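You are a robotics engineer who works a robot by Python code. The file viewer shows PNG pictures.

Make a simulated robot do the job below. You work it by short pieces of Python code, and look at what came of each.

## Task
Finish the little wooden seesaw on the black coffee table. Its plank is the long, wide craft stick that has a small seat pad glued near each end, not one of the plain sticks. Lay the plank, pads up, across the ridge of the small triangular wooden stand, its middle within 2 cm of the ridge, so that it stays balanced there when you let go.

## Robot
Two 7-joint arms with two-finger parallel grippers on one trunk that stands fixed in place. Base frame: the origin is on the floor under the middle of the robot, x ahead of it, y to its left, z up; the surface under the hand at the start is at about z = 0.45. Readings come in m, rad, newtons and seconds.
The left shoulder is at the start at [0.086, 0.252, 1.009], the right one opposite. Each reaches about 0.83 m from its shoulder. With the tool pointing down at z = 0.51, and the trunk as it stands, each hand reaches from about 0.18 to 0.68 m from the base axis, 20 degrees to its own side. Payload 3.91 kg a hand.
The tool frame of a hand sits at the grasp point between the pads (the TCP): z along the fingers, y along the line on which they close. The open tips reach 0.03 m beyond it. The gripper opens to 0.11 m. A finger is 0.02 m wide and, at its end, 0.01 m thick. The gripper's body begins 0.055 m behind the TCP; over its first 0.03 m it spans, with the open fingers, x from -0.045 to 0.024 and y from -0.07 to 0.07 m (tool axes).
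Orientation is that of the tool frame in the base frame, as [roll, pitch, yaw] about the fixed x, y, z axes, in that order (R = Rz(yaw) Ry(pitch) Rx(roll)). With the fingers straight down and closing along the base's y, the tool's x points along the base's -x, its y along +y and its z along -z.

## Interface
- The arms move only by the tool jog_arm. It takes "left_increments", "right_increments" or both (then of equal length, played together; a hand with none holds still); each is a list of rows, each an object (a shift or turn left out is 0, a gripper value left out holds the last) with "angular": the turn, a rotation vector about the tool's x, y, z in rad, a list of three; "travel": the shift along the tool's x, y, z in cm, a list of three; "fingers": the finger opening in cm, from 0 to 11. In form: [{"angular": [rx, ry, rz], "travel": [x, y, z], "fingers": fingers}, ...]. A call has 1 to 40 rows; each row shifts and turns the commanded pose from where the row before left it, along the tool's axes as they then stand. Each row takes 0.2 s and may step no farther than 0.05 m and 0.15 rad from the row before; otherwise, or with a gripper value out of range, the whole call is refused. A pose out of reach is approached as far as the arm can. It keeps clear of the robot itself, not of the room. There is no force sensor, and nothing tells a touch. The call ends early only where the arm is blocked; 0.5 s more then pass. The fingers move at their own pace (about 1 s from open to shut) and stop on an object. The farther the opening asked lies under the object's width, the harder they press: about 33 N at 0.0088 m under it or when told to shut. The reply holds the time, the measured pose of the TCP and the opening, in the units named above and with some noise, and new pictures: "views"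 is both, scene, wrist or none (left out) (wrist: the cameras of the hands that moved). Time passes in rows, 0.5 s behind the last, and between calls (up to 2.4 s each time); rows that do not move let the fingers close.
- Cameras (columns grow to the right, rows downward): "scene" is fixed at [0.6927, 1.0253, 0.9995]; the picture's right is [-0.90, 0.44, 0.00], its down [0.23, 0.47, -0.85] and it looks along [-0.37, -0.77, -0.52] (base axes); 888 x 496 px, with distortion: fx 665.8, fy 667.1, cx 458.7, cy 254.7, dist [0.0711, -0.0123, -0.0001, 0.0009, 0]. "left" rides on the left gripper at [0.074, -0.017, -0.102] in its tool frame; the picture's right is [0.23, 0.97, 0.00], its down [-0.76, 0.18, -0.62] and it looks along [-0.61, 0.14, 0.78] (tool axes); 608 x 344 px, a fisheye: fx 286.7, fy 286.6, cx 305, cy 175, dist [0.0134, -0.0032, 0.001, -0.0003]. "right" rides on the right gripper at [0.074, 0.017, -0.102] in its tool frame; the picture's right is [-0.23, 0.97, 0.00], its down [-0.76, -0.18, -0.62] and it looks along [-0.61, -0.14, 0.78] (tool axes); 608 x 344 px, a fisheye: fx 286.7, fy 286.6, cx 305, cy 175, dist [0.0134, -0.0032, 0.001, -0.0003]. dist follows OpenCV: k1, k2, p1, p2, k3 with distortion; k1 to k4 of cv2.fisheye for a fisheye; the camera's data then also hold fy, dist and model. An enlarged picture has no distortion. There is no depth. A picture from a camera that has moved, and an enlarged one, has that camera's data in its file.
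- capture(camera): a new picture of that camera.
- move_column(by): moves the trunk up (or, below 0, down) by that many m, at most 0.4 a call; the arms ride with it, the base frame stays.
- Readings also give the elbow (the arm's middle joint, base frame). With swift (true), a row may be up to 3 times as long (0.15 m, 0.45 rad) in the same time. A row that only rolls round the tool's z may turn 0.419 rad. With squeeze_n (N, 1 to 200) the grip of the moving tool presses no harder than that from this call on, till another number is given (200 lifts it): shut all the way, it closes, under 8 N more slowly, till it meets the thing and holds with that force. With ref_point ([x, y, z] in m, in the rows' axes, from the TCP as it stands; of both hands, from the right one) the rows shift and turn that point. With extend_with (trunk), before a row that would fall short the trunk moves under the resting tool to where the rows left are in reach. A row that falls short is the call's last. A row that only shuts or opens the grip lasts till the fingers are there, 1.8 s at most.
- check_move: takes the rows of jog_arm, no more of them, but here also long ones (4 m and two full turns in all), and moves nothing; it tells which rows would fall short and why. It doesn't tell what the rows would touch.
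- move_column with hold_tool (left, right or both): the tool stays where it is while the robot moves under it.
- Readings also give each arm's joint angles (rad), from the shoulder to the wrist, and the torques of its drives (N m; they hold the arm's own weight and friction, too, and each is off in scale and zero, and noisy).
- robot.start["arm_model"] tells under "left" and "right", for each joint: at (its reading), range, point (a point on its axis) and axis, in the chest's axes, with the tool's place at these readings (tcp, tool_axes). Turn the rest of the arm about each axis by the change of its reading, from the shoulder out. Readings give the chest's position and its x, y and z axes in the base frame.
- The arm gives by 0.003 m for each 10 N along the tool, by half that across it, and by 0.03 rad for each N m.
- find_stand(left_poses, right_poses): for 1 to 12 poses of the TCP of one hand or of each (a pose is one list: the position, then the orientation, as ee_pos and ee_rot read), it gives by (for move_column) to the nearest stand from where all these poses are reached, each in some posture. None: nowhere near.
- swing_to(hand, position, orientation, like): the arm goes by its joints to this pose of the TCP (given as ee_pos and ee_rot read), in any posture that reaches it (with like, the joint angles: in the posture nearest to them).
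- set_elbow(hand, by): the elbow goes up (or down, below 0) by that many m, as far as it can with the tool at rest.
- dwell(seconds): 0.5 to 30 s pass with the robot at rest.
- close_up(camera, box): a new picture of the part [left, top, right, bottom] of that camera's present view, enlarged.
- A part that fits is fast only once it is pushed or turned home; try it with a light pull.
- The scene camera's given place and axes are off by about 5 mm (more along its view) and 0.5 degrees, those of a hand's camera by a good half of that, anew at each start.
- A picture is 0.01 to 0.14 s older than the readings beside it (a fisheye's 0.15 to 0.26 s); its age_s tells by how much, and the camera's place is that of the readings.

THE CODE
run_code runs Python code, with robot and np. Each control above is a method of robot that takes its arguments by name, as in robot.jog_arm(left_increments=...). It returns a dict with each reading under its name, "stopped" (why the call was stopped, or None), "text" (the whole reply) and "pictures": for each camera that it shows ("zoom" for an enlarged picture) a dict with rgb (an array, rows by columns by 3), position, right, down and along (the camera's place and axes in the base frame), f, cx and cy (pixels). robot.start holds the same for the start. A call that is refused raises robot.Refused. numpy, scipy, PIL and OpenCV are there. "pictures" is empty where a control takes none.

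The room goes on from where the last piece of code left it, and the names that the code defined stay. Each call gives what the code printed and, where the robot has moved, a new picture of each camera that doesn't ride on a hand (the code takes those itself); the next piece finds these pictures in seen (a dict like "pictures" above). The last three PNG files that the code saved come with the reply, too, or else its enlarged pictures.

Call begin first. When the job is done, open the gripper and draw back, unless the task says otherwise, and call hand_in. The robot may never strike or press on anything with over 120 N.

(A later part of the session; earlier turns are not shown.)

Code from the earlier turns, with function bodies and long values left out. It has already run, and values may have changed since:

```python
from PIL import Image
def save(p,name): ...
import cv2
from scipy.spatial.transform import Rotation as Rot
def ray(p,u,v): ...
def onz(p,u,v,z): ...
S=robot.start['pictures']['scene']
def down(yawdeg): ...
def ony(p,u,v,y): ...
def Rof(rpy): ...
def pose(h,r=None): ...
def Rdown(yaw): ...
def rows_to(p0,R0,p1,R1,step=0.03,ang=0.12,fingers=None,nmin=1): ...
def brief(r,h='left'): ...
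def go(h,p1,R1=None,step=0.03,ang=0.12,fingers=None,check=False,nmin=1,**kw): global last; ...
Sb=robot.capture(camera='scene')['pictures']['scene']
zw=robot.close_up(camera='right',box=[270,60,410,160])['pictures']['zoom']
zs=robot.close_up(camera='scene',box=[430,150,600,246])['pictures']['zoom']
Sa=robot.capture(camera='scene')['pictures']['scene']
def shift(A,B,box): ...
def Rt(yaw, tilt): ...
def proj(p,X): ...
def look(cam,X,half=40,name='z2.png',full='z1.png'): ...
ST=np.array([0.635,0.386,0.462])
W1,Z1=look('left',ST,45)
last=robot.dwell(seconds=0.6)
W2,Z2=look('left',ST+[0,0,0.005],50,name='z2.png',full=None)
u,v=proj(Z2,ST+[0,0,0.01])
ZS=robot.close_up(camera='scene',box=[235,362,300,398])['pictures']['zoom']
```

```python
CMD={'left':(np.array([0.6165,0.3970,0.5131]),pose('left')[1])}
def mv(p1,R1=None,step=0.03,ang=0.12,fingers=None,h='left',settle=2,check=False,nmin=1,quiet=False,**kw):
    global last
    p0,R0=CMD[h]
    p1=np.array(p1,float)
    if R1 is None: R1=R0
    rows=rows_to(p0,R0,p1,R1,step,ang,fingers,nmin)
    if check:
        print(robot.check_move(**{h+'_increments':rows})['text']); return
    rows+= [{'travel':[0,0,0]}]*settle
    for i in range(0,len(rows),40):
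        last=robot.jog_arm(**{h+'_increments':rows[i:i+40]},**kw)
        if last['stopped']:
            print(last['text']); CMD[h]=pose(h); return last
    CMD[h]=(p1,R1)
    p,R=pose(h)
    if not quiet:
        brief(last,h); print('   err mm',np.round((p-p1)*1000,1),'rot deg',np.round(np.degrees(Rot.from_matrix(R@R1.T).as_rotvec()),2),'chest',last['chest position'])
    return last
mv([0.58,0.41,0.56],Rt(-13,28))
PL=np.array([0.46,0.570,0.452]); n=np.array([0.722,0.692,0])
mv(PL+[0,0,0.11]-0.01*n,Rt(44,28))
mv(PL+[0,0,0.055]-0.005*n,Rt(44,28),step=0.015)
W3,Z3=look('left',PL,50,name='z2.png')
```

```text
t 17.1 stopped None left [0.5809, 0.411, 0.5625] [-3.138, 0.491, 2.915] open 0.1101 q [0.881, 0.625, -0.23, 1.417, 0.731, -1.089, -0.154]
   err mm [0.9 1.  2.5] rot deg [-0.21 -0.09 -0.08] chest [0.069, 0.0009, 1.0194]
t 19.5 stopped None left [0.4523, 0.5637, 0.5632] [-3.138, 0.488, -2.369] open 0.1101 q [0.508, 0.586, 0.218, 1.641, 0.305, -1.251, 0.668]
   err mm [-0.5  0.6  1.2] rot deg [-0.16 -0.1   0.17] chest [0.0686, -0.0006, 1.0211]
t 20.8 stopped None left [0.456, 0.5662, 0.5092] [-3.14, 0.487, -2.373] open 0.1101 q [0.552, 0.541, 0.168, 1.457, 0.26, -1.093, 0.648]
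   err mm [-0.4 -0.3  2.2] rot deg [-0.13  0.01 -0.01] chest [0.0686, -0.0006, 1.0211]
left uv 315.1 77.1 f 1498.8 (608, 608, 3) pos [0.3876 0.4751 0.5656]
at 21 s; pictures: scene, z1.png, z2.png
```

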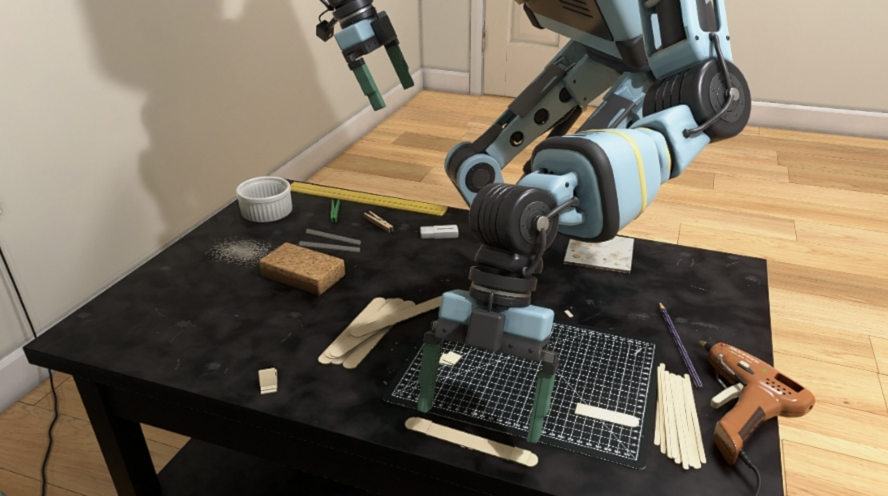

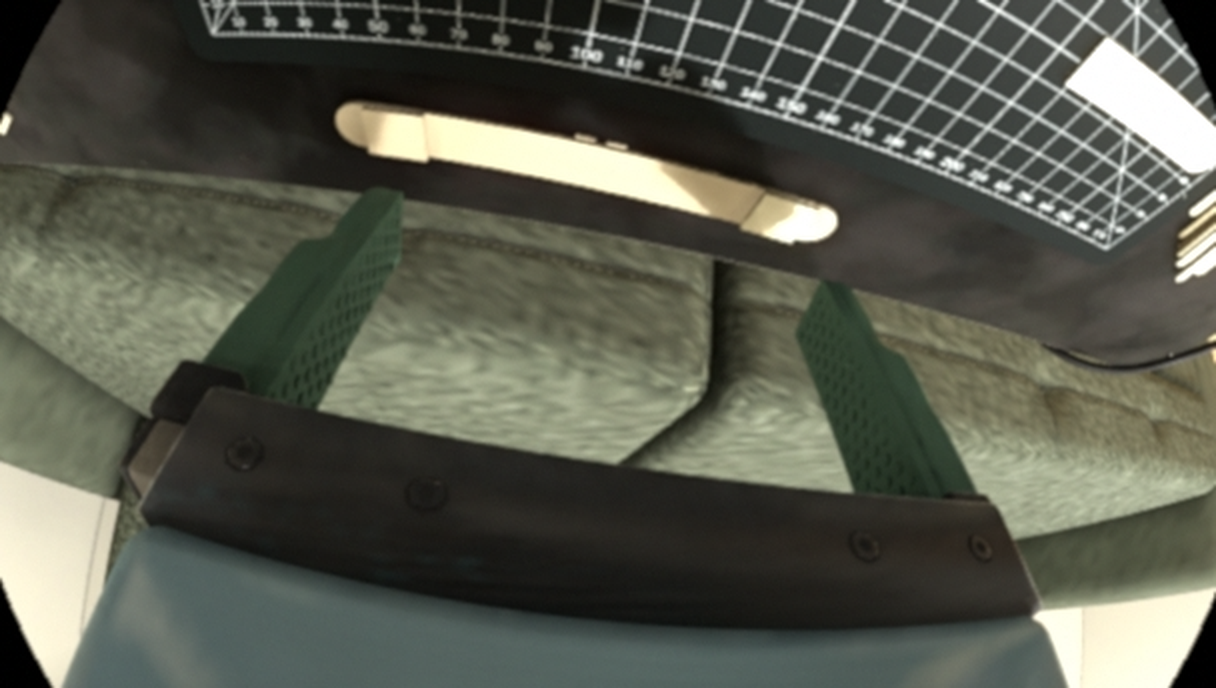

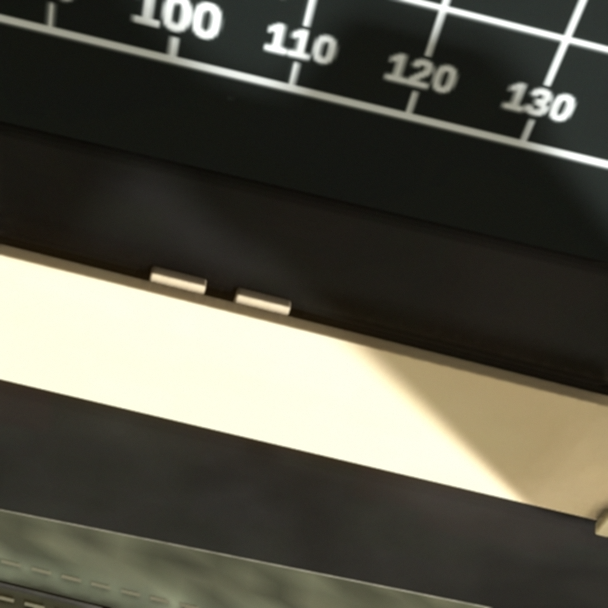

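```python
camp=np.array([0.074,-0.017,-0.102]); 
p,R=pose('left')
camR=np.array([R.T@W3['right'],R.T@W3['down'],R.T@W3['along']]); camp=R.T@(W3['position']-p); print(camp,camR)
def vcam(p,R):
    d=dict(W3); d['position']=p+R@camp; d['right'],d['down'],d['along']=[R@a for a in camR]; return d
V=vcam(np.zeros(3),np.eye(3))
for x in (0.03,0.04,0.05,0.055,0.06):
    print(x,proj(V,[x,-0.01,0.028]),proj(V,[x,0.01,0.028]))
for tilt in (0,-8):
  for z in (0.503,0.53):
    print(tilt,z); mv([0.622,0.332,z],Rt(-103,tilt),check=True)
    print(robot.find_stand(left_poses=[[0.622,0.332,z]+Rot.from_matrix(Rt(-103,tilt)).as_euler('xyz').tolist()])['text'])
```

```text
[ 0.073  -0.0181 -0.1025] [[ 0.2271  0.9738 -0.0023]
 [-0.7609  0.176  -0.6246]
 [-0.6079  0.1436  0.781 ]]
0.03 [300.3533  74.228 ] [341.1197  83.5623]
0.04 [305.1977  54.4612] [347.0719  64.503 ]
0.05 [310.3279  33.9463] [353.2244  44.7206]
0.055 [312.9905  23.4637] [356.3591  34.6088]
0.06 [315.7115  12.8653] [359.5225  24.3814]
0 0.503
every row is in reach
by: -0.2
0 0.53
every row is in reach
by: -0.2
-8 0.503
every row is in reach
by: -0.2
-8 0.53
every row is in reach
by: -0.2
at 21 s; pictures: scene
```

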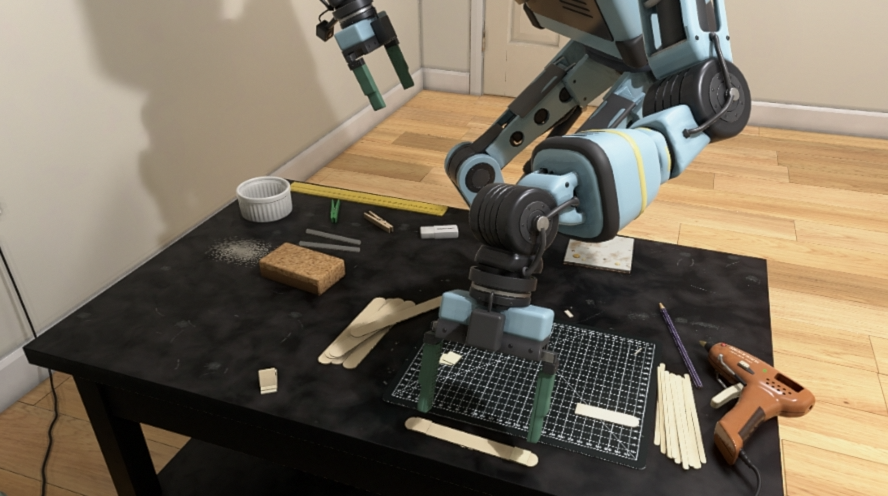

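```python
mv(PL+[0,0,0.11],Rt(44,28))
mv([0.58,0.36,0.56],Rt(-103,0),fingers=4)
mv([0.622,0.332,0.525],Rt(-103,0),step=0.015)
W4,Z4=look('left',ST+[0,0,0.005],48,name='z2.png')
```

```text
t 21.7 stopped None left [0.4601, 0.5715, 0.5647] [-3.14, 0.487, -2.37] open 0.1101 q [0.539, 0.592, 0.213, 1.604, 0.309, -1.244, 0.651]
   err mm [0.1 1.5 2.7] rot deg [-0.13  0.01  0.17] chest [0.0686, -0.0006, 1.0211]
t 26.6 stopped None left [0.5805, 0.3601, 0.5594] [3.141, 0.003, 1.342] open 0.04 q [1.293, 0.6, -0.73, 1.161, 0.848, -1.475, -1.517]
   err mm [ 0.5  0.1 -0.6] rot deg [-0.18  0.01 -0.11] chest [0.0685, -0.0005, 1.0211]
t 28.3 stopped None left [0.6223, 0.3321, 0.525] [3.141, 0.003, 1.344] open 0.04 q [1.424, 0.396, -0.771, 0.763, 0.798, -1.339, -1.627]
   err mm [0.3 0.1 0. ] rot deg [-0.18  0.01  0.01] chest [0.0686, -0.0006, 1.0211]
left uv 326.2 18.2 f 1566.0 (608, 608, 3) pos [0.6234 0.4067 0.6285]
at 28 s; pictures: scene, z1.png, z2.png
```

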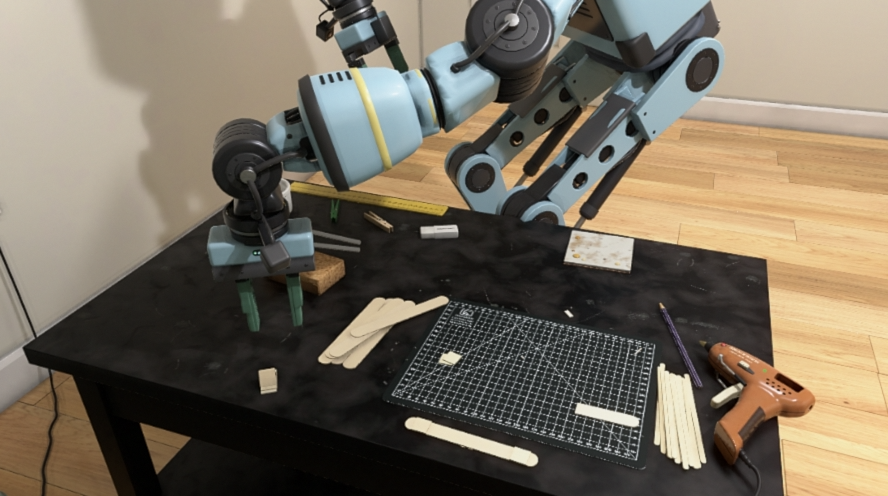

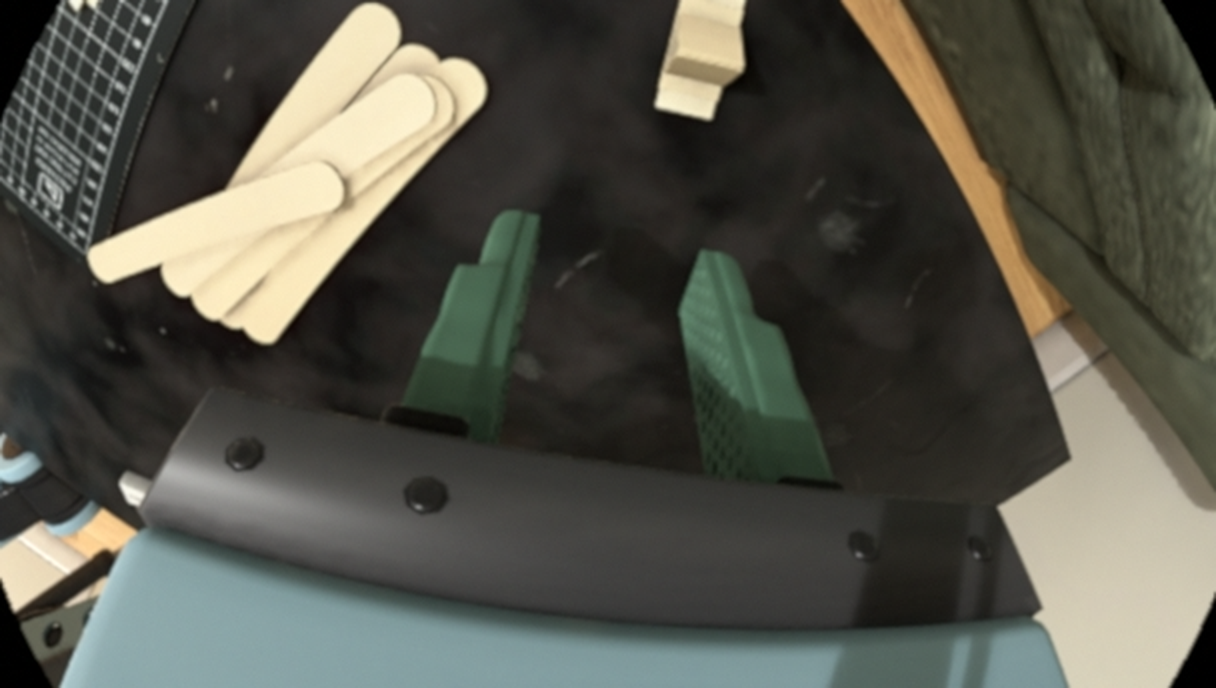

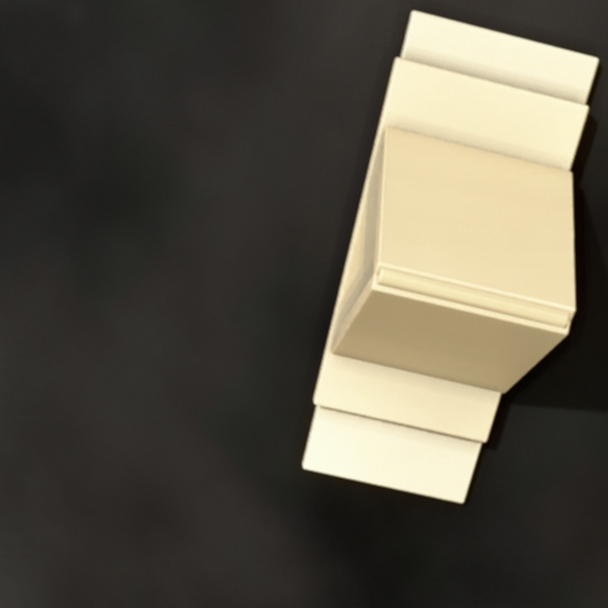

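```python
mv([0.623,0.334,0.506],Rt(-103,0),step=0.006)
BOX=[290,0,386,96]
def zl(box=BOX,cam='left'): return robot.close_up(camera=cam,box=box)['pictures']['zoom']
def gray(P): return cv2.cvtColor(P['rgb'],cv2.COLOR_RGB2GRAY)
Z5=zl(); save(Z5,'z2.png'); print({k:v for k,v in Z5.items() if k!='rgb'})
g0=gray(Z5); pts=cv2.goodFeaturesToTrack(g0,20,0.15,15)
def track(P,g0=g0,pts=pts):
    q,st,e=cv2.calcOpticalFlowPyrLK(g0,gray(P),pts,None,winSize=(31,31),maxLevel=3)
    d=(q-pts)[st.ravel()==1,0]; return np.round(np.median(d,0),2)
p0=CMD['left'][0].copy(); a=CMD['left'][1][:,0]
for s in (0,0.5,1.0,1.5,1.0,0.5,0,-0.3,0):
    mv(p0+a*s/1000,quiet=True,settle=3)
    print(s,track(zl()),np.round((pose('left')[0]-p0)*1000,1),last['chest position'])
```

```text
t 29.5 stopped None left [0.6238, 0.3339, 0.5076] [3.141, 0.003, 1.344] open 0.04 q [1.443, 0.351, -0.773, 0.63, 0.796, -1.269, -1.682]
   err mm [ 0.8 -0.1  1.6] rot deg [-0.18  0.01  0.01] chest [0.0686, -0.0006, 1.0211]
{'position': array([0.6239, 0.4096, 0.6104]), 'right': array([1.    , 0.0039, 0.0025]), 'down': array([ 0.0015, -0.7813,  0.6242]), 'along': array([ 0.0044, -0.6242, -0.7813]), 'f': 1398.7, 'cx': 113.6, 'cy': 1003.3, 'age_s': 0.219}
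0 [-3.45 -2.27] [ 0.6 -0.1  1.4] [0.0686, -0.0006, 1.0211]
0.5 [-3.4  -1.12] [ 0.7 -0.1  1.5] [0.0686, -0.0006, 1.0211]
1.0 [-10.49   8.97] [1.3 0.6 0.8] [0.0686, -0.0006, 1.0211]
1.5 [-8.91  9.21] [1.2 0.6 0.6] [0.0686, -0.0006, 1.0211]
1.0 [-9.42  9.63] [1.2 0.7 0.7] [0.0686, -0.0006, 1.0211]
0.5 [-2.63 -1.72] [0.9 0.5 2.1] [0.0686, -0.0006, 1.0211]
0 [-3.83 -0.25] [1.  0.5 2.2] [0.0686, -0.0006, 1.0211]
-0.3 [-3.47 -0.82] [1.  0.5 2.2] [0.0686, -0.0006, 1.0211]
0 [-3.69 -1.09] [1.  0.4 2.2] [0.0686, -0.0006, 1.0211]
at 38 s; pictures: scene, z2.png
```

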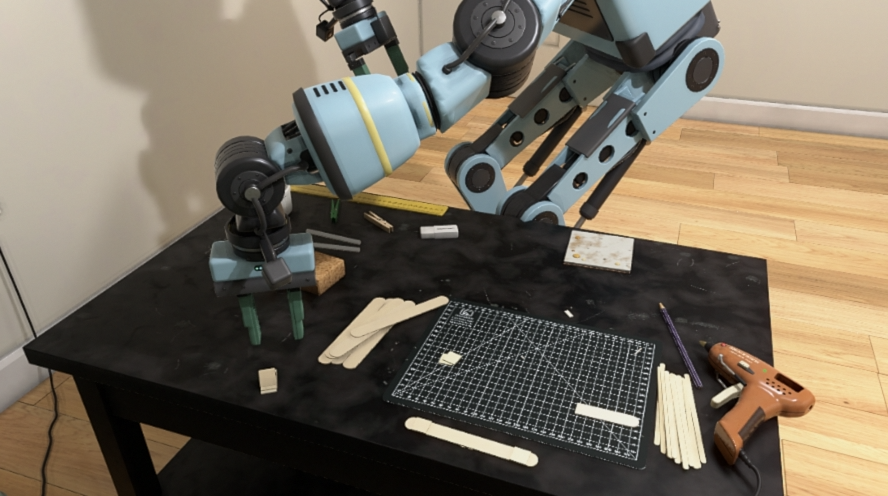

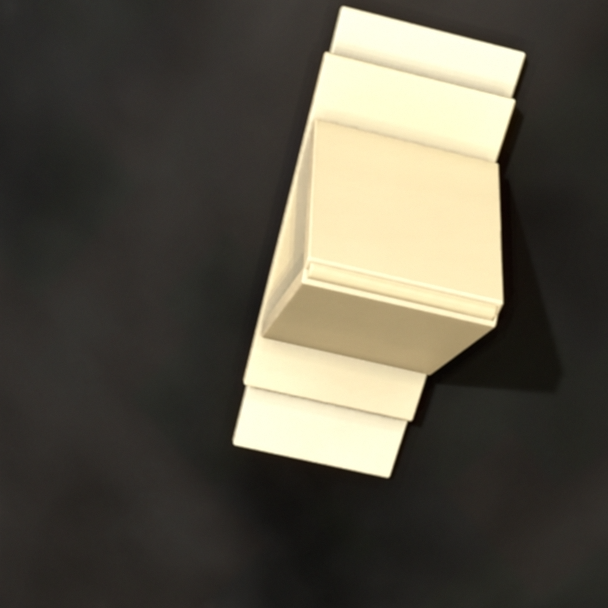

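```python
def gp(r=None):
    p,R=pose('left',r); return p+R@np.array([0.053,0,0.028])
Rc=CMD['left'][1]; a=Rc[:,0]; b=Rc[:,1]; up=np.array([0,0,1.])
G0=p0+Rc@np.array([0.053,0,0.028])
def rel(): d=(gp()-G0)*1000; return np.round([d@a,d@b,d[2]],2)
for i in range(3):
    last=robot.dwell(seconds=0.5); print('rest',track(zl()),rel(),last['left_joint angles'])
for s in (0,0,0.5,1.0):
    mv(p0+a*s/1000+up*0.008,quiet=True,settle=1)
    print('s',s,'top',rel())
    for dz in (3,1.5,0,-1.5):
        mv(p0+a*s/1000+up*dz/1000,quiet=True,settle=2,step=0.002)
        print('   dz',dz,track(zl()),rel(),last['left_joint angles'])
```

```text
rest [-3.51 -0.87] [0.63 0.87 2.04] [1.443, 0.351, -0.773, 0.632, 0.794, -1.269, -1.682]
rest [-3.65 -0.77] [0.63 0.87 2.04] [1.443, 0.351, -0.773, 0.632, 0.794, -1.269, -1.682]
rest [-3.54 -0.75] [0.63 0.87 2.04] [1.443, 0.351, -0.773, 0.632, 0.794, -1.269, -1.682]
s 0 top [ 0.04 -1.25  8.14]
   dz 3 [-2.84 -9.81] [-0.46  0.61  2.84] [1.438, 0.36, -0.77, 0.656, 0.794, -1.281, -1.672]
   dz 1.5 [-1.52 -4.08] [0.43 0.92 1.44] [1.442, 0.351, -0.771, 0.637, 0.792, -1.272, -1.681]
   dz 0 [-2.24 -3.35] [-0.26  0.57  0.54] [1.443, 0.349, -0.771, 0.63, 0.792, -1.269, -1.682]
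   dz -1.5 [-0.11 -1.35] [ 0.42  0.41 -0.66] [1.447, 0.342, -0.771, 0.614, 0.792, -1.262, -1.689]
s 0 top [0.14 0.99 7.04]
   dz 3 [-10.77 -11.96] [-1.55  0.76  3.34] [1.442, 0.354, -0.768, 0.648, 0.791, -1.279, -1.676]
   dz 1.5 [-7.51 -6.37] [1.36 1.83 2.34] [1.442, 0.351, -0.768, 0.637, 0.791, -1.272, -1.681]
   dz 0 [-5.52 -4.28] [-0.43  1.63  1.34] [1.443, 0.347, -0.768, 0.628, 0.791, -1.269, -1.684]
   dz -1.5 [-0.95 -0.11] [-0.68  0.56 -2.16] [1.445, 0.342, -0.768, 0.614, 0.791, -1.262, -1.689]
s 0.5 top [ 0.17 -0.66  7.64]
   dz 3 [-9.79 -7.72] [-0.8   0.9   3.54] [1.442, 0.353, -0.766, 0.644, 0.789, -1.278, -1.679]
   dz 1.5 [-8.39 -1.34] [0.05 0.6  2.14] [1.442, 0.349, -0.766, 0.634, 0.789, -1.272, -1.682]
   dz 0 [-5.67  1.83] [0.88 0.2  0.44] [1.443, 0.346, -0.766, 0.623, 0.789, -1.267, -1.688]
   dz -1.5 [-0.4  8. ] [ 1.14 -0.48 -1.96] [1.445, 0.342, -0.766, 0.611, 0.789, -1.26, -1.693]
s 1.0 top [ 1.23 -0.03  8.84]
   dz 3 [-5.39  8.75] [0.73 0.44 3.04] [1.438, 0.356, -0.763, 0.648, 0.789, -1.279, -1.681]
   dz 1.5 [-11.58   6.17] [1.64 1.26 1.74] [1.443, 0.349, -0.763, 0.632, 0.787, -1.272, -1.686]
   dz 0 [-9.38  6.91] [1.18 1.05 0.54] [1.447, 0.344, -0.763, 0.616, 0.787, -1.265, -1.691]
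   dz -1.5 [ 1.58 13.89] [ 1.15  1.37 -2.06] [1.445, 0.342, -0.763, 0.611, 0.787, -1.262, -1.695]
at 55 s; pictures: scene, 121_zoom.png, 123_zoom.png, 125_zoom.png
```

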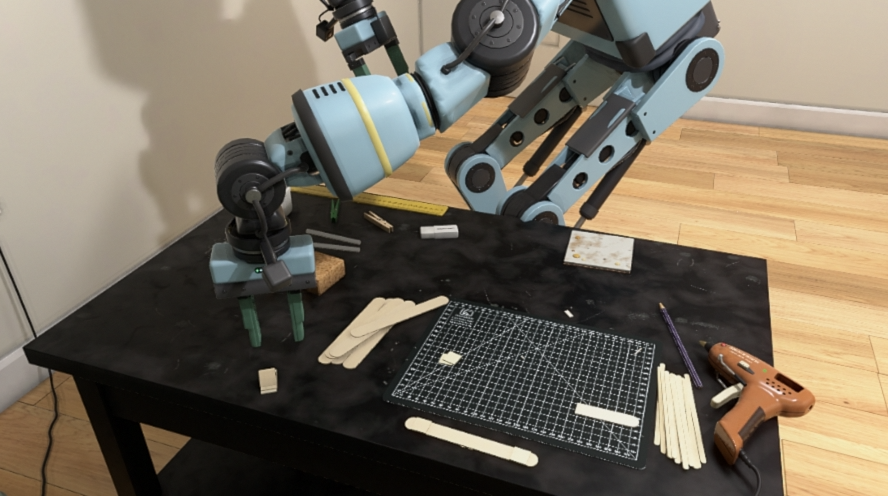

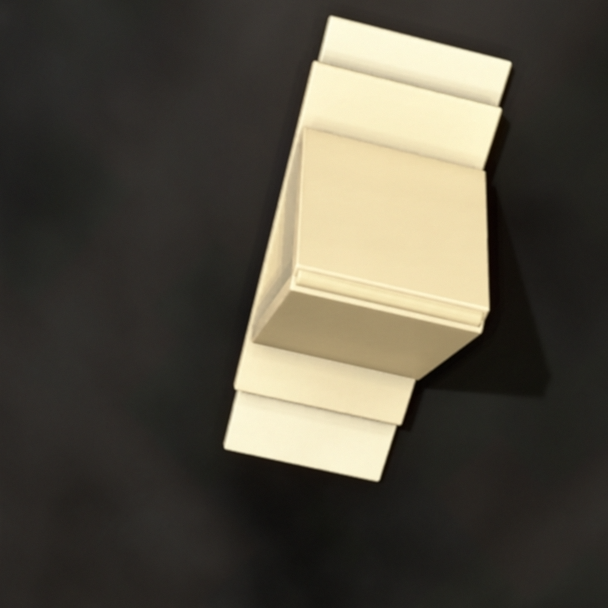

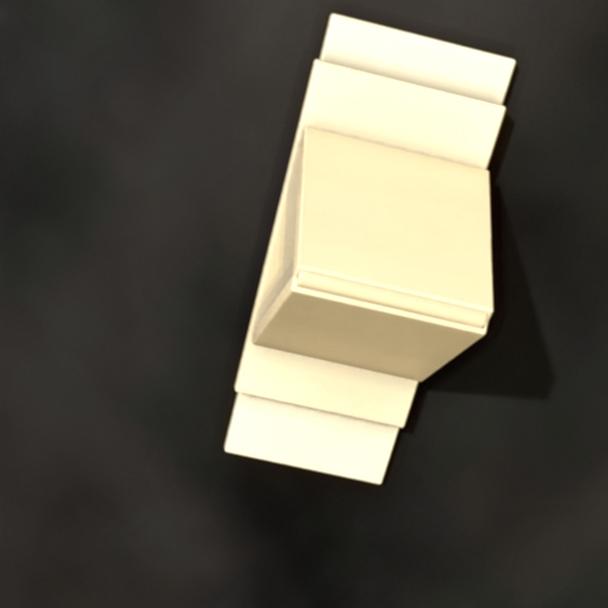

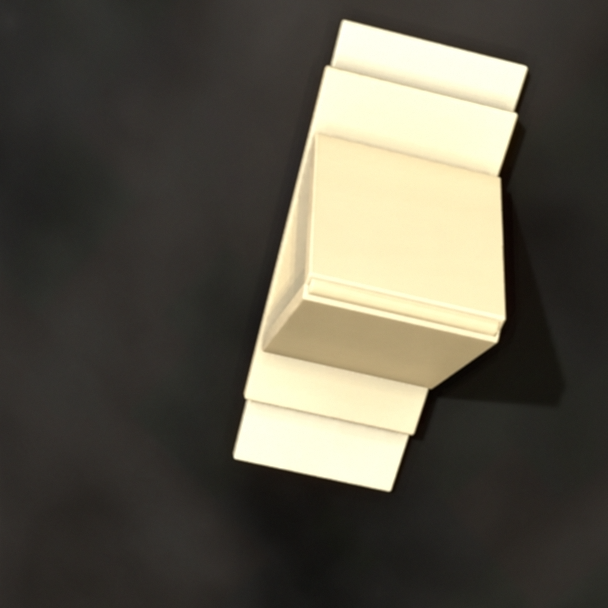

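```python
from scipy.optimize import least_squares
# stand frame: u along plank (+y-ish), w along ridge (+x-ish), z up
def stand_pt(P,k):
    x,y,z,psi,L1,L2,Wd,t,H,rw=P
    U=np.array([np.sin(psi),np.cos(psi),0]); Wv=np.array([np.cos(psi),-np.sin(psi),0])
    kind,su,sw=k
    l,h={'b0':(L1/2,0),'b1':(L1/2,t),'p2':(L2/2,2*t),'r':(rw/2,H)}[kind]
    return np.array([x,y,z+h])+su*l*U+sw*Wd/2*Wv
obs=[(Z5,'L',{('b1',1,-1):(341,6),('b1',1,1):(526,52),('p2',1,-1):(325,51),('p2',1,1):(515,99),('p2',-1,-1):(244,384),('p2',-1,1):(412,420),('b1',-1,-1):(233,443),('b1',-1,1):(389,478),('r',1,-1):(308,261),('r',1,1):(503,303),('r',-1,-1):(303,279),('r',-1,1):(495,323)}),
 (Z4,'L',{('b1',1,-1):(412,10),('b1',1,1):(599,58),('p2',1,-1):(396,57),('p2',1,1):(588,105),('p2',-1,-1):(313,403),('p2',-1,1):(486,442),('b1',-1,-1):(302,467),('b1',-1,1):(464,503),('r',1,-1):(379,265),('r',1,1):(576,309),('r',-1,-1):(374,284),('r',-1,1):(568,329)}),
 (Z2,'L',{('b1',-1,-1):(102,192),('b1',1,-1):(461,265),('b0',-1,-1):(105,184),('b0',1,-1):(460,257),('b1',-1,1):(98,297),('b1',1,1):(426,362),('p2',-1,1):(152,320),('p2',1,1):(396,368),('r',-1,1):(244,467),('r',1,1):(263,470),('r',-1,-1):(263,375),('r',1,-1):(283,378)}),
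 (Z1,'L',{('b1',-1,-1):(108,252),('b1',1,-1):(422,317),('b1',-1,1):(94,342),('b1',1,1):(386,401),('p2',-1,1):(141,362),('p2',1,1):(359,406),('r',-1,1):(227,496),('r',1,1):(244,499)}),
 (ZS,'S',{('b0',1,1):(359,443),('b0',1,-1):(567,409),('b1',1,1):(357,432),('b1',1,-1):(567,400),('p2',1,1):(353,390),('p2',1,-1):(571,357),('r',1,1):(321,133),('r',1,-1):(537,101),('r',-1,1):(322,119),('r',-1,-1):(535,87),('b1',-1,-1):(560,104)})]
def adj(p,dp,dr):
    M=np.array([p['right'],p['down'],p['along']]).T
    q=dict(p); q['position']=p['position']+M@dp; M2=M@Rot.from_rotvec(dr).as_matrix()
    q['right'],q['down'],q['along']=M2.T; return q
def res(x):
    P=x[:10]; out=[x[10:13]/0.003,x[13:16]/0.005,x[16:19]/0.005,x[19:22]/0.009,[(P[6]-0.018)/0.0003]]
    for i,(p,c,o) in enumerate(obs):
        e=x[22+6*i:28+6*i]; out+=[e[:3]/0.0006,e[3:]/0.0015]
        m=x[10:16] if c=='L' else x[16:22]
        q=adj(p,m[:3]+e[:3],m[3:]+e[3:])
        for k,uv in o.items(): out.append((proj(q,stand_pt(P,k))-uv)/1.2)
    return np.concatenate(out)
x0=np.r_[0.635,0.386,0.45,0.22,0.04,0.03,0.018,0.0016,0.022,0.0015,np.zeros(12+6*len(obs))]
sol=least_squares(res,x0,x_scale=1e-3); x=sol.x
sd=np.sqrt(np.diag(np.linalg.inv(sol.jac.T@sol.jac)))
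print('rms',np.sqrt(np.mean(sol.fun**2))); print(x[:10],np.degrees(x[3])); print(sd[:10]); print('L',x[10:16],sd[10:16]); print('S',x[16:22])
SP=x[:10].copy(); ML=x[10:16].copy(); MS=x[16:22].copy()
mv([0.60,0.36,0.56],Rt(-103,0))
mv([0.497,0.531,0.56],Rt(-46,0))
mv([0.497,0.531,0.515],Rt(-46,0),step=0.015)
W6=robot.capture(camera='left')['pictures']['left']; Image.fromarray(W6['rgb']).resize((1216,688),Image.LANCZOS).save('z1.png')
Z6=zl([230,0,400,170]); save(Z6,'z2.png')
```

```text
rms 3.0736608277355293
[0.6485 0.3785 0.4495 0.2053 0.0382 0.029  0.0178 0.0009 0.0194 0.0017] 11.762771003391657
[0.0011 0.0007 0.0028 0.0038 0.0002 0.0002 0.0001 0.0001 0.0001 0.0001]
L [-0.0033  0.0009  0.0091  0.0219  0.0064  0.0174] [0.001  0.002  0.0017 0.002  0.0031 0.0026]
S [-0.0103 -0.0129 -0.0055 -0.0159 -0.0035 -0.0037]
t 55.6 stopped None left [0.6011, 0.3605, 0.5596] [3.139, 0.003, 1.344] open 0.04 q [1.349, 0.541, -0.719, 1.033, 0.824, -1.459, -1.573]
   err mm [ 1.1  0.5 -0.4] rot deg [-0.2  -0.11  0.01] chest [0.0688, -0.0006, 1.021]
t 57.9 stopped None left [0.4958, 0.5306, 0.5592] [3.138, 0.001, 2.344] open 0.04 q [0.995, 0.869, -0.4, 1.22, 0.935, -1.421, -0.827]
   err mm [-1.2 -0.4 -0.8] rot deg [ 0.1  -0.19  0.3 ] chest [0.0685, -0.0006, 1.0216]
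t 59.4 stopped None left [0.4961, 0.5306, 0.514] [3.135, 0.003, 2.339] open 0.04 q [1.018, 0.792, -0.431, 1.066, 0.897, -1.323, -0.892]
   err mm [-0.9 -0.4 -1. ] rot deg [ 0.14 -0.39  0.02] chest [0.0686, -0.0006, 1.0216]
at 59 s; pictures: scene, z1.png, z2.png
```

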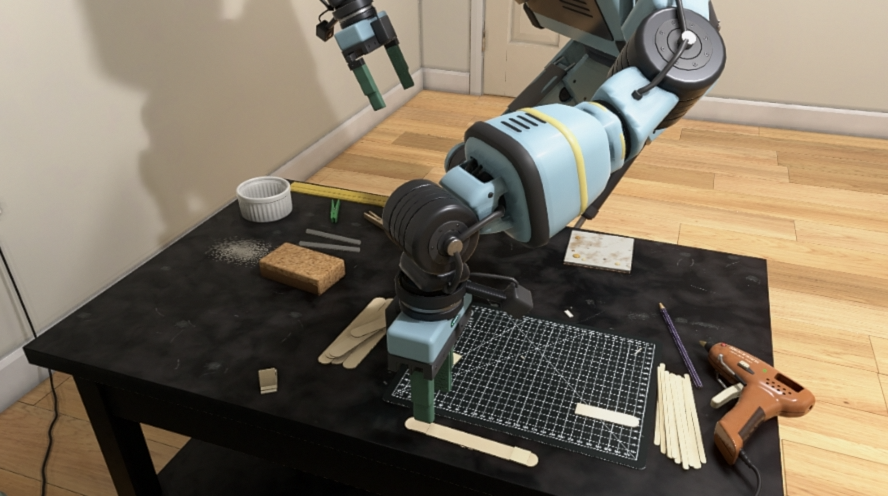

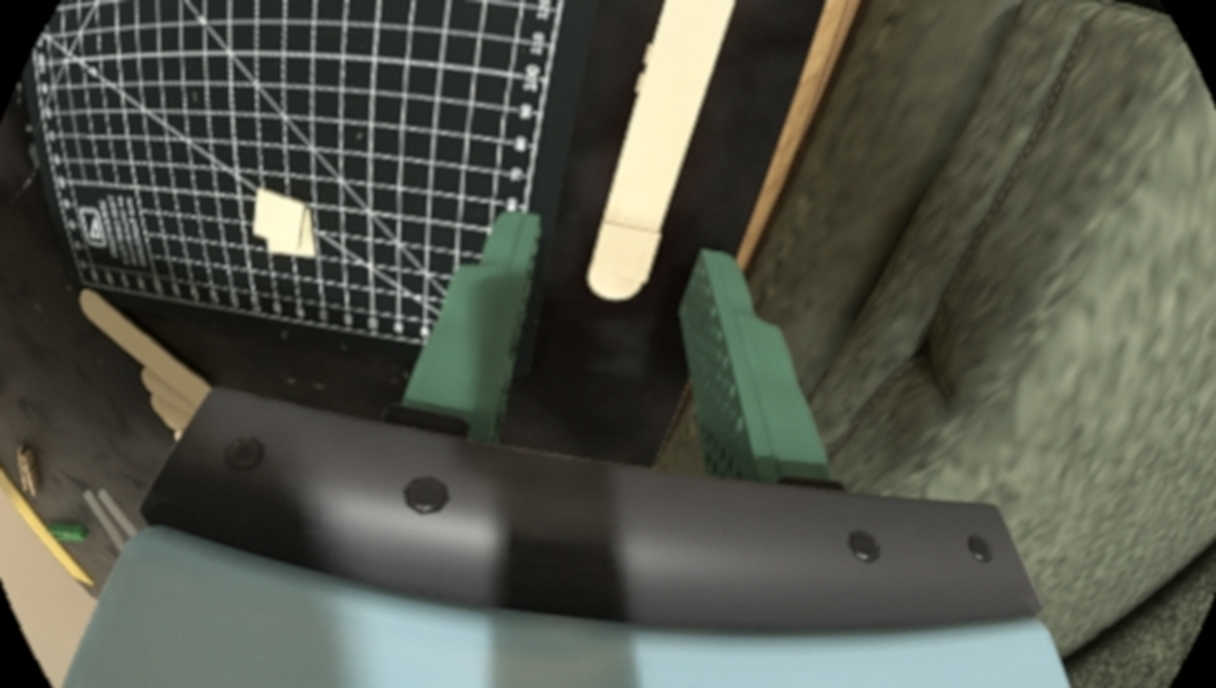

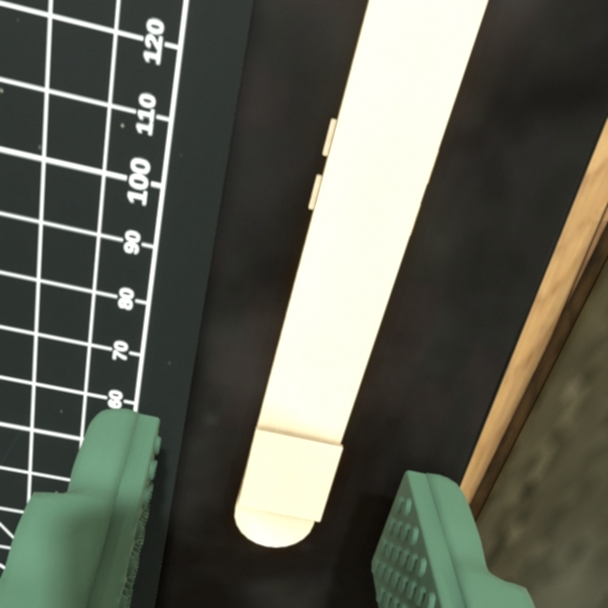

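```python
for i,(p,c,o) in enumerate(obs):
    e=x[22+6*i:28+6*i]; m=x[10:16] if c=='L' else x[16:22]
    q=adj(p,m[:3]+e[:3],m[3:]+e[3:])
    print(i,e,p['f'],p['cx'],p['cy'],p.get('fy'),p.get('dist'))
    for k,uv in o.items(): print('   ',k,np.round(proj(q,stand_pt(SP,k))-uv,1))
Image.fromarray(Z2['rgb'][160:490,80:480]).resize((1200,990),Image.LANCZOS).save('z1.png')
```

```text
0 [ 0.0001 -0.      0.0001  0.0017  0.0005 -0.0014] 1398.7 113.6 1003.3 None None
    ('b1', 1, -1) [-1.2 -8.6]
    ('b1', 1, 1) [ 0.9 -6.7]
    ('p2', 1, -1) [1.3 8. ]
    ('p2', 1, 1) [-4.2  6. ]
    ('p2', -1, -1) [0.7 7.9]
    ('p2', -1, 1) [-3.   7.1]
    ('b1', -1, -1) [-0.2 -7.9]
    ('b1', -1, 1) [ 4.5 -9.2]
    ('r', 1, -1) [ 0.9 -1.5]
    ('r', 1, 1) [-0.4  0.8]
    ('r', -1, -1) [0.4 2. ]
    ('r', -1, 1) [0.7 1.5]
1 [-0.0006  0.0004 -0.0003  0.0027  0.0005 -0.0007] 1566.0 168.4 1173.8 None None
    ('b1', 1, -1) [-1.4 -9. ]
    ('b1', 1, 1) [ 1.9 -7.7]
    ('p2', 1, -1) [1.1 7.2]
    ('p2', 1, 1) [-3.1  6.8]
    ('p2', -1, -1) [1.5 8.6]
    ('p2', -1, 1) [-2.6  6.9]
    ('b1', -1, -1) [ 0.3 -9.3]
    ('b1', -1, 1) [ 3.8 -9.4]
    ('r', 1, -1) [-0.2 -1. ]
    ('r', 1, 1) [-0.8  1.2]
    ('r', -1, -1) [-0.7  2.3]
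    ('r', -1, 1) [0.4 2.8]
2 [ 0.     -0.0001  0.0005 -0.0027 -0.0002  0.0025] 1593.5 358.7 724.6 None None
    ('b1', -1, -1) [6.1 2.2]
    ('b1', 1, -1) [ 4.8 -0.8]
    ('b0', -1, -1) [4.5 3.6]
    ('b0', 1, -1) [6.3 0.6]
    ('b1', -1, 1) [4.5 6.8]
    ('b1', 1, 1) [3.7 3. ]
    ('p2', -1, 1) [-10.4  -2.3]
    ('p2', 1, 1) [-5.5 -3.9]
    ('r', -1, 1) [-2.3  0.4]
    ('r', 1, 1) [-6.   0.1]
    ('r', -1, -1) [-1.6 -4.6]
    ('r', 1, -1) [-4.8 -4.5]
3 [ 0.0004 -0.0002  0.0001  0.0002 -0.0003  0.0011] 1746.9 237.1 822.5 None None
    ('b1', -1, -1) [5.9 1.7]
    ('b1', 1, -1) [ 4.9 -1.3]
    ('b1', -1, 1) [4.7 5.3]
    ('b1', 1, 1) [3.7 2. ]
    ('p2', -1, 1) [-7.5 -2.1]
    ('p2', 1, 1) [-4.2 -3.8]
    ('r', -1, 1) [-2.1 -0.7]
    ('r', 1, 1) [-5.7 -1.3]
4 [-0.0001 -0.0002 -0.0001 -0.0004 -0.0001 -0.0001] 9218.3 3071.0 -1469.4 None None
    ('b0', 1, 1) [-1.3 -0.1]
    ('b0', 1, -1) [ 2.9 -0.8]
    ('b1', 1, 1) [-1.   3.1]
    ('b1', 1, -1) [1.4 0.4]
    ('p2', 1, 1) [1.5 0.4]
    ('p2', 1, -1) [-5.  -0.9]
    ('r', 1, 1) [ 2.1 -1.2]
    ('r', 1, -1) [-2.7 -2.3]
    ('r', -1, 1) [ 1.2 -0.3]
    ('r', -1, -1) [-1.  -1.3]
    ('b1', -1, -1) [1.8 3. ]
at 59 s; pictures: z1.png
```

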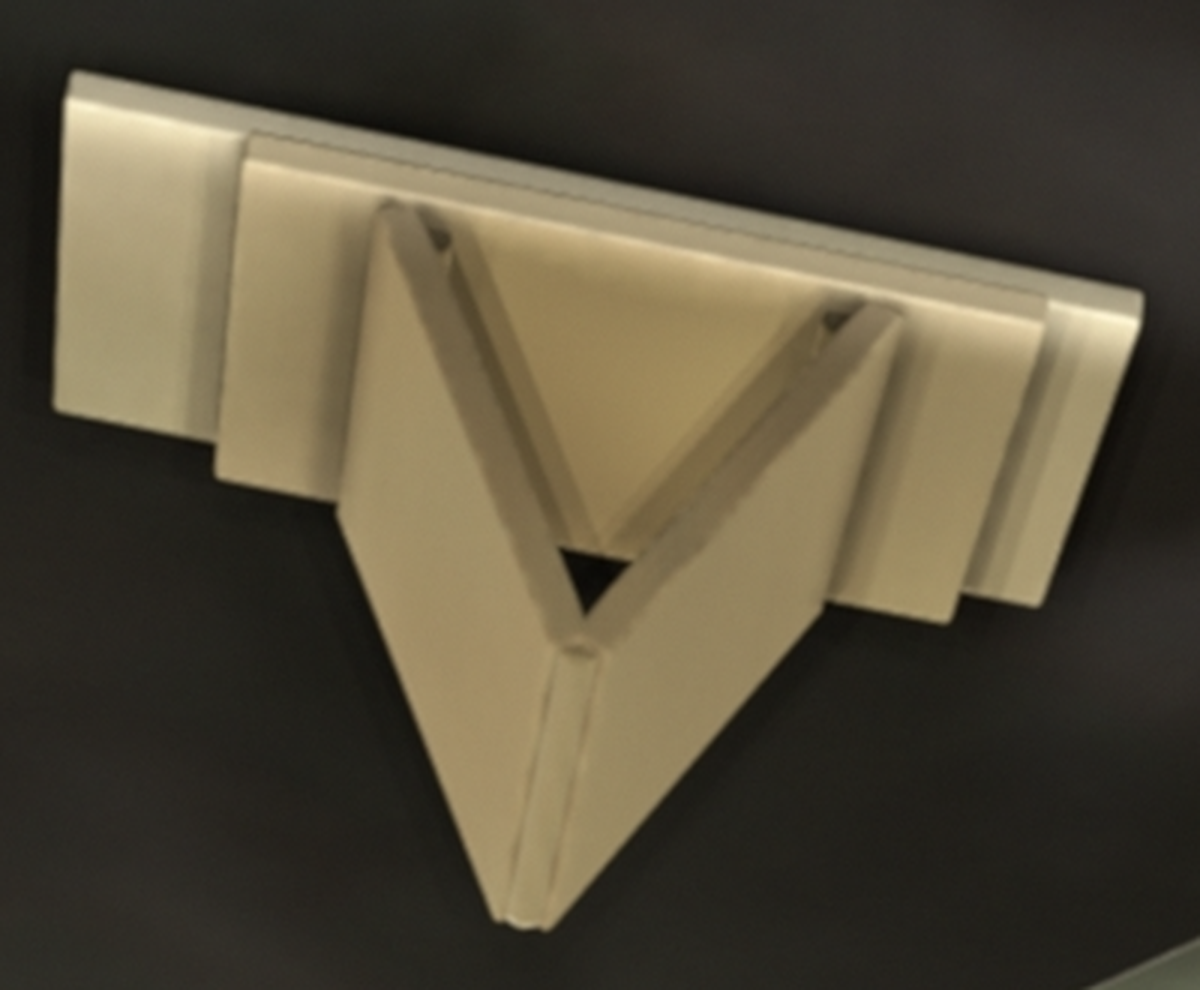

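```python
def stand_pt(P,k):
    x,y,z,psi,L1,L2,Wd,t,H,rw,o1,o2=P
    U=np.array([np.sin(psi),np.cos(psi),0]); Wv=np.array([np.cos(psi),-np.sin(psi),0])
    kind,su,sw=k
    l,h,o={'b0':(L1/2,0,o1),'b1':(L1/2,t,o1),'p2':(L2/2,2*t,o2),'r':(rw/2,H,0)}[kind]
    return np.array([x,y,z+h])+(su*l+o)*U+sw*Wd/2*Wv
def res(x):
    P=x[:12]; out=[x[12:15]/0.003,x[15:18]/0.005,x[18:21]/0.005,x[21:24]/0.009,[(P[6]-0.018)/0.0003]]
    for i,(p,c,o) in enumerate(obs):
        e=x[24+6*i:30+6*i]; out+=[e[:3]/0.0006,e[3:]/0.0015]
        m=x[12:18] if c=='L' else x[18:24]
        q=adj(p,m[:3]+e[:3],m[3:]+e[3:])
        for k,uv in o.items(): out.append((proj(q,stand_pt(P,k))-uv)/1.2)
    return np.concatenate(out)
x0=np.r_[0.635,0.386,0.45,0.22,0.04,0.03,0.018,0.0016,0.022,0.0015,0,0,np.zeros(12+6*len(obs))]
sol=least_squares(res,x0,x_scale=1e-3); x=sol.x
sd=np.sqrt(np.diag(np.linalg.inv(sol.jac.T@sol.jac)))
print('rms',np.sqrt(np.mean(sol.fun**2))); print(x[:12],np.degrees(x[3])); print(sd[:12]); print('L',x[12:18],sd[12:18]); print('S',x[18:24])
SP=x[:12].copy(); ML=x[12:18].copy(); MS=x[18:24].copy()
cl=lambda p: adj(p,ML[:3],ML[3:])
def tri(*pairs):
    A=np.zeros((3,3));B=np.zeros(3)
    for p,(u,v) in pairs:
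        o,d=ray(p,u,v); M=np.eye(3)-np.outer(d,d); A+=M;B+=M@o
    X=np.linalg.solve(A,B); return X,[np.round(proj(p,X)-uv,1) for p,uv in pairs]
print('groove side',tri((cl(Z6),(319,164)),(cl(Z3),(221,288))))
for n_,uv,z in [('gr',(319,164),.4516),('padA',(257,427),.4548),('padB',(343,446),.4548),('padC',(320,522),.4548),('tip',(272,547),.4532),('eL',(369,0),.4532),('eR',(488,0),.4532),('eL2',(260,421),.4532),('eR2',(343,440),.4532)]:
    print(n_,onz(cl(Z6),*uv,z+SP[2]-0.45))
```

```text
rms 1.0392170287944984
[ 0.6478  0.3789  0.4532  0.1921  0.0388  0.0288  0.0178  0.0014  0.0202
  0.0017 -0.0013  0.0001] 11.006292186300572
[0.0011 0.0007 0.0028 0.0039 0.0002 0.0002 0.0001 0.0001 0.0001 0.0001
 0.0001 0.0001]
L [-0.0028  0.001   0.0037  0.0013  0.0054  0.0003] [0.001  0.002  0.0018 0.0024 0.0031 0.0028]
S [-0.0075 -0.0036 -0.0041  0.0012 -0.009  -0.0102]
groove side (array([0.463 , 0.5588, 0.4578]), [array([0. , 3.7]), array([ 5.6, -0.6])])
gr [0.4631 0.5589 0.4548]
padA [0.4959 0.5252 0.458 ]
padB [0.5087 0.5374 0.458 ]
padC [0.5215 0.5245 0.458 ]
tip [0.5222 0.512  0.4564]
eL [0.4479 0.5764 0.4564]
eR [0.4575 0.5914 0.4564]
eL2 [0.4958 0.526  0.4564]
eR2 [0.5083 0.5378 0.4564]
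at 59 s; pictures: none, as the robot has not moved
```

```python
AM=robot.start['arm_model']
def fk(h,q,r=None):
    r=r or last
    m=AM[h]; T=np.eye(4); pts=[]
    for i in range(7):
        ax=np.array(m['axis'][i]); ax/=np.linalg.norm(ax); pt=np.array(m['point'][i])
        pts.append(T[:3,:3]@pt+T[:3,3])
        Ri=Rot.from_rotvec(ax*(q[i]-m['at'][i])).as_matrix(); Ti=np.eye(4); Ti[:3,:3]=Ri; Ti[:3,3]=pt-Ri@pt
        T=T@Ti
    C=np.array(r['chest axes']).T; c=np.array(r['chest position'])
    p=C@(T[:3,:3]@np.array(m['tcp'])+T[:3,3])+c; R=C@T[:3,:3]@np.array(m['tool_axes']).T
    return p,R,[C@a+c for a in pts]
q=list(last['left_joint angles']); print(fk('left',q)[:2],last['left_ee_pos'])
for e in (0.035,0.1,0.2,0.3,0.4,0.5,0.63,0.8,1.0):
    q[3]=e; pts=fk('left',q)[2]; print(e,np.linalg.norm(pts[5]-pts[1]))
print(pts[1])
mv([0.638,0.327,0.503],Rt(-101,0),check=True)
```

```text
(array([0.4968, 0.5292, 0.5158]), array([[-0.6952,  0.7187,  0.0056],
       [ 0.7187,  0.6953,  0.0006],
       [-0.0035,  0.0044, -0.9999]])) [0.4961, 0.5306, 0.514]
0.035 0.6408241803406695
0.1 0.6420776490489589
0.2 0.6426836957328015
0.3 0.6416858489519356
0.4 0.6390866250863453
0.5 0.6348925632104464
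0.63 0.6270738345717025
0.8 0.6128666845720556
1.0 0.5905073722363197
[0.0849 0.2514 1.0101]
every row is in reach
at 59 s; pictures: scene
```

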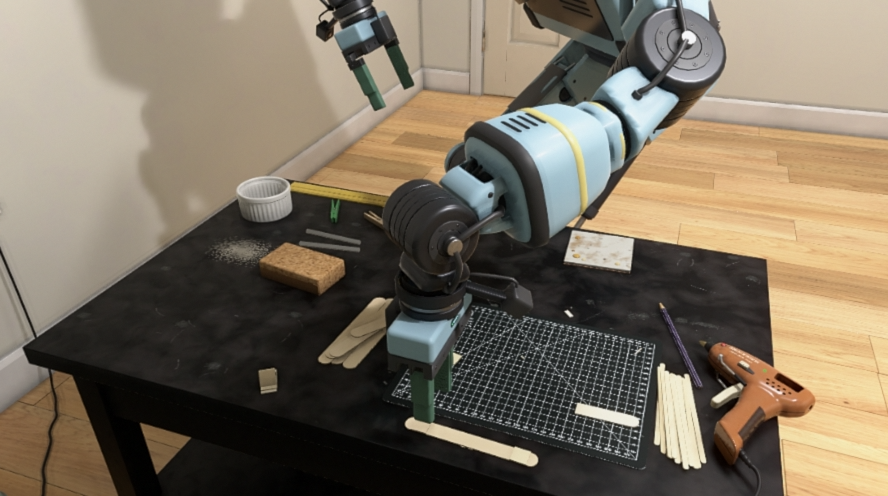

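```python
last=robot.move_column(by=-0.025,hold_tool='both'); brief(last); print(last['chest position'])
CMD['left']=pose('left')
d1=np.array([0.4479,0.5764])-np.array([0.4958,0.526]); d2=np.array([0.4575,0.5914])-np.array([0.5083,0.5378])
print(np.degrees(np.arctan2(-d1[1],-d1[0])),np.degrees(np.arctan2(-d2[1],-d2[0])))
YG=-46.5
A=np.array([-np.cos(np.radians(YG)),-np.sin(np.radians(YG)),0])
padin=np.array([0.5023,0.5313,0]); GP=padin-0.008*A; print(GP)
mv(GP+[0,0,0.496],Rt(YG,0),step=0.008,fingers=3.6)
Z7=zl([240,0,400,160]); save(Z7,'z1.png')
Sx=robot.capture(camera='scene')['pictures']['scene']
print([shift(S,Sx,b) for b in [(10,320,110,400),(236,350,300,410)]])
ZS7=robot.close_up(camera='scene',box=[370,385,490,452])['pictures']['zoom']; save(ZS7,'z2.png')
```

```text
t 60.4 stopped None left [0.4962, 0.5322, 0.5162] [3.137, 0.002, 2.342] open 0.04 q [1.009, 0.846, -0.415, 1.171, 0.925, -1.372, -0.846]
[0.0741, 0.0006, 0.9988]
-46.4568522698454 -46.53630012888386
[0.5078 0.5255 0.    ]
t 61.7 stopped None left [0.5085, 0.5253, 0.4951] [3.141, -0.007, 2.33] open 0.0356 q [1.072, 0.778, -0.454, 1.051, 0.887, -1.339, -0.89]
   err mm [ 0.7 -0.2 -0.9] rot deg [ 0.31  0.25 -0.  ] chest [0.0742, 0.0006, 0.9988]
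[array([0.02, 0.02]), array([-0.06, -0.1 ])]
at 62 s; pictures: scene, z1.png, z2.png
```

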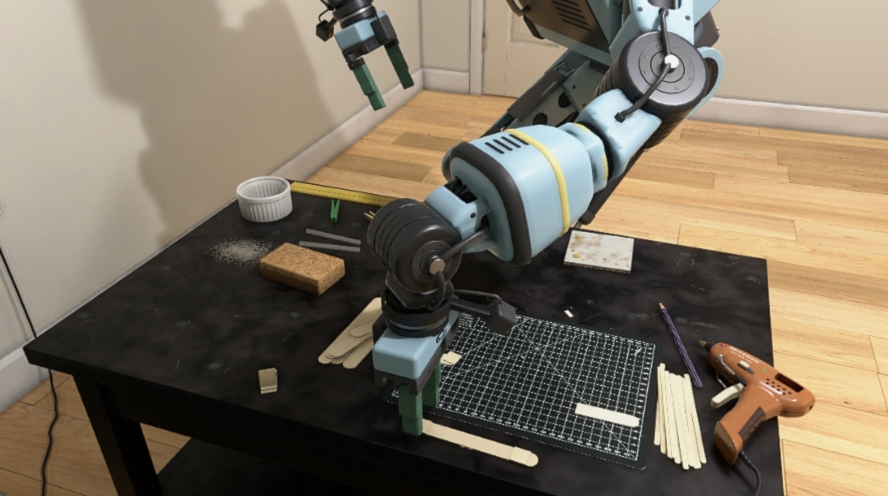

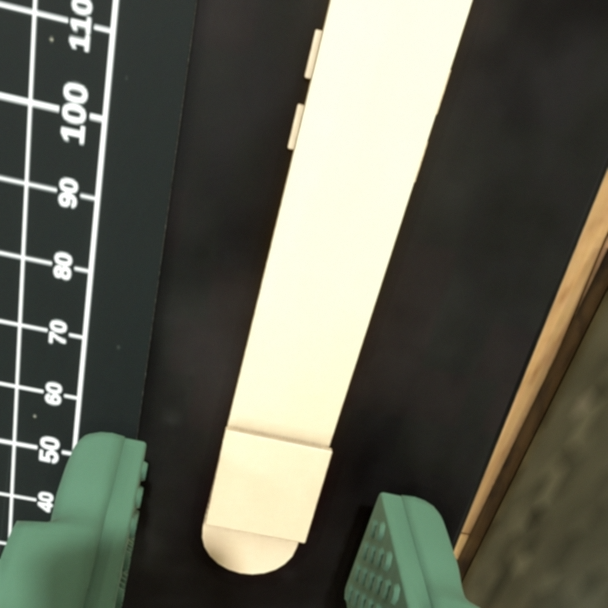

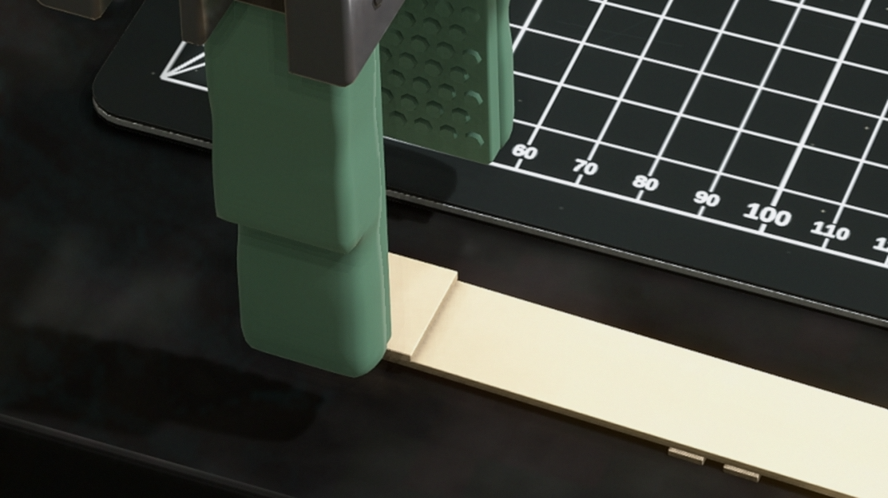

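```python
p,R=pose('left')
T=lambda X: np.round(R.T@(X-p)*1000,1)
for n_,u7,u6 in [('padA',(226,427),(257,427)),('padB',(333,449),(343,446)),('padC',(305,543),(320,522)),('gr',(303,91),(319,164))]:
    print(n_,tri((cl(Z7),u7),(cl(Z6),u6)))
for zt in (0.450,0.453):
  print(zt)
  for n_,uv,z in [('padA',(226,427),.0048),('padB',(333,449),.0048),('padC',(305,543),.0048),('gr',(303,91),.0016),('eL',(330,0),.0032),('eR',(472,0),.0032),('mat',(140,420),.002),('m50',(75,453),.002),('m110',(109,31),.002)]:
    print('  ',n_,T(onz(cl(Z7),*uv,zt+z)))
for n_,uv in [('fL',(146,443)),('fR',(382,493))]:
    print(n_,T(onz(cl(Z7),*uv,p[2]-0.03)))
cs=lambda p: adj(p,MS[:3],MS[3:])
print('fingertip corner (mat side)',tri((cl(Z7),(146,443)),(cs(ZS7),(490,163))))
print('pad corner (mat side)',tri((cl(Z7),(226,427)),(cs(ZS7),(458,271))))
print('pad corner (other)',tri((cl(Z7),(333,449)),(cs(ZS7),(411,355))))
```

```text
padA (array([0.4993, 0.5227, 0.4496]), [array([ 1.4, -0.9]), array([-1.2,  0.6])])
padB (array([0.5144, 0.5352, 0.4462]), [array([ 0.3, -0.1]), array([-0.2, -0.1])])
padC (array([0.5315, 0.5197, 0.4403]), [array([ 0.7, -0.3]), array([-0.6,  0.1])])
gr (array([0.465 , 0.5585, 0.4447]), [array([-0.3, -0. ]), array([ 0.3, -0.1])])
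0.45
   padA [ 6.3 -9.1 40.3]
   padB [ 6.6  9.2 40.4]
   padC [-12.1   9.6  40.2]
   gr [54.4 -9.2 43.9]
   eL [64.8 -8.7 42.3]
   eR [69.   8.9 42.4]
   mat [  2.9 -23.1  43.1]
   m50 [ -5.5 -33.   43. ]
   m110 [ 55.  -35.7  43.5]
0.453
   padA [ 7.6 -9.4 37.3]
   padB [ 7.9  8.5 37.4]
   padC [-10.4   8.9  37.2]
   gr [54.6 -9.5 40.9]
   eL [64.9 -8.9 39.3]
   eR [69.   8.3 39.4]
   mat [  4.3 -23.1  40.1]
   m50 [ -4.  -32.7  40.1]
   m110 [ 55.3 -35.4  40.5]
fL [  5.4 -21.4  30. ]
fR [ 5.6 16.8 30. ]
fingertip corner (mat side) (array([0.488 , 0.5158, 0.4688]), [array([-0.2,  1. ]), array([0.6, 0.9])])
pad corner (mat side) (array([0.4968, 0.5241, 0.4574]), [array([-0.6,  2.6]), array([2.1, 1.8])])
pad corner (other) (array([0.5097, 0.5367, 0.4573]), [array([-0.7,  2.6]), array([2.3, 1.9])])
at 62 s; pictures: none, as the robot has not moved
```

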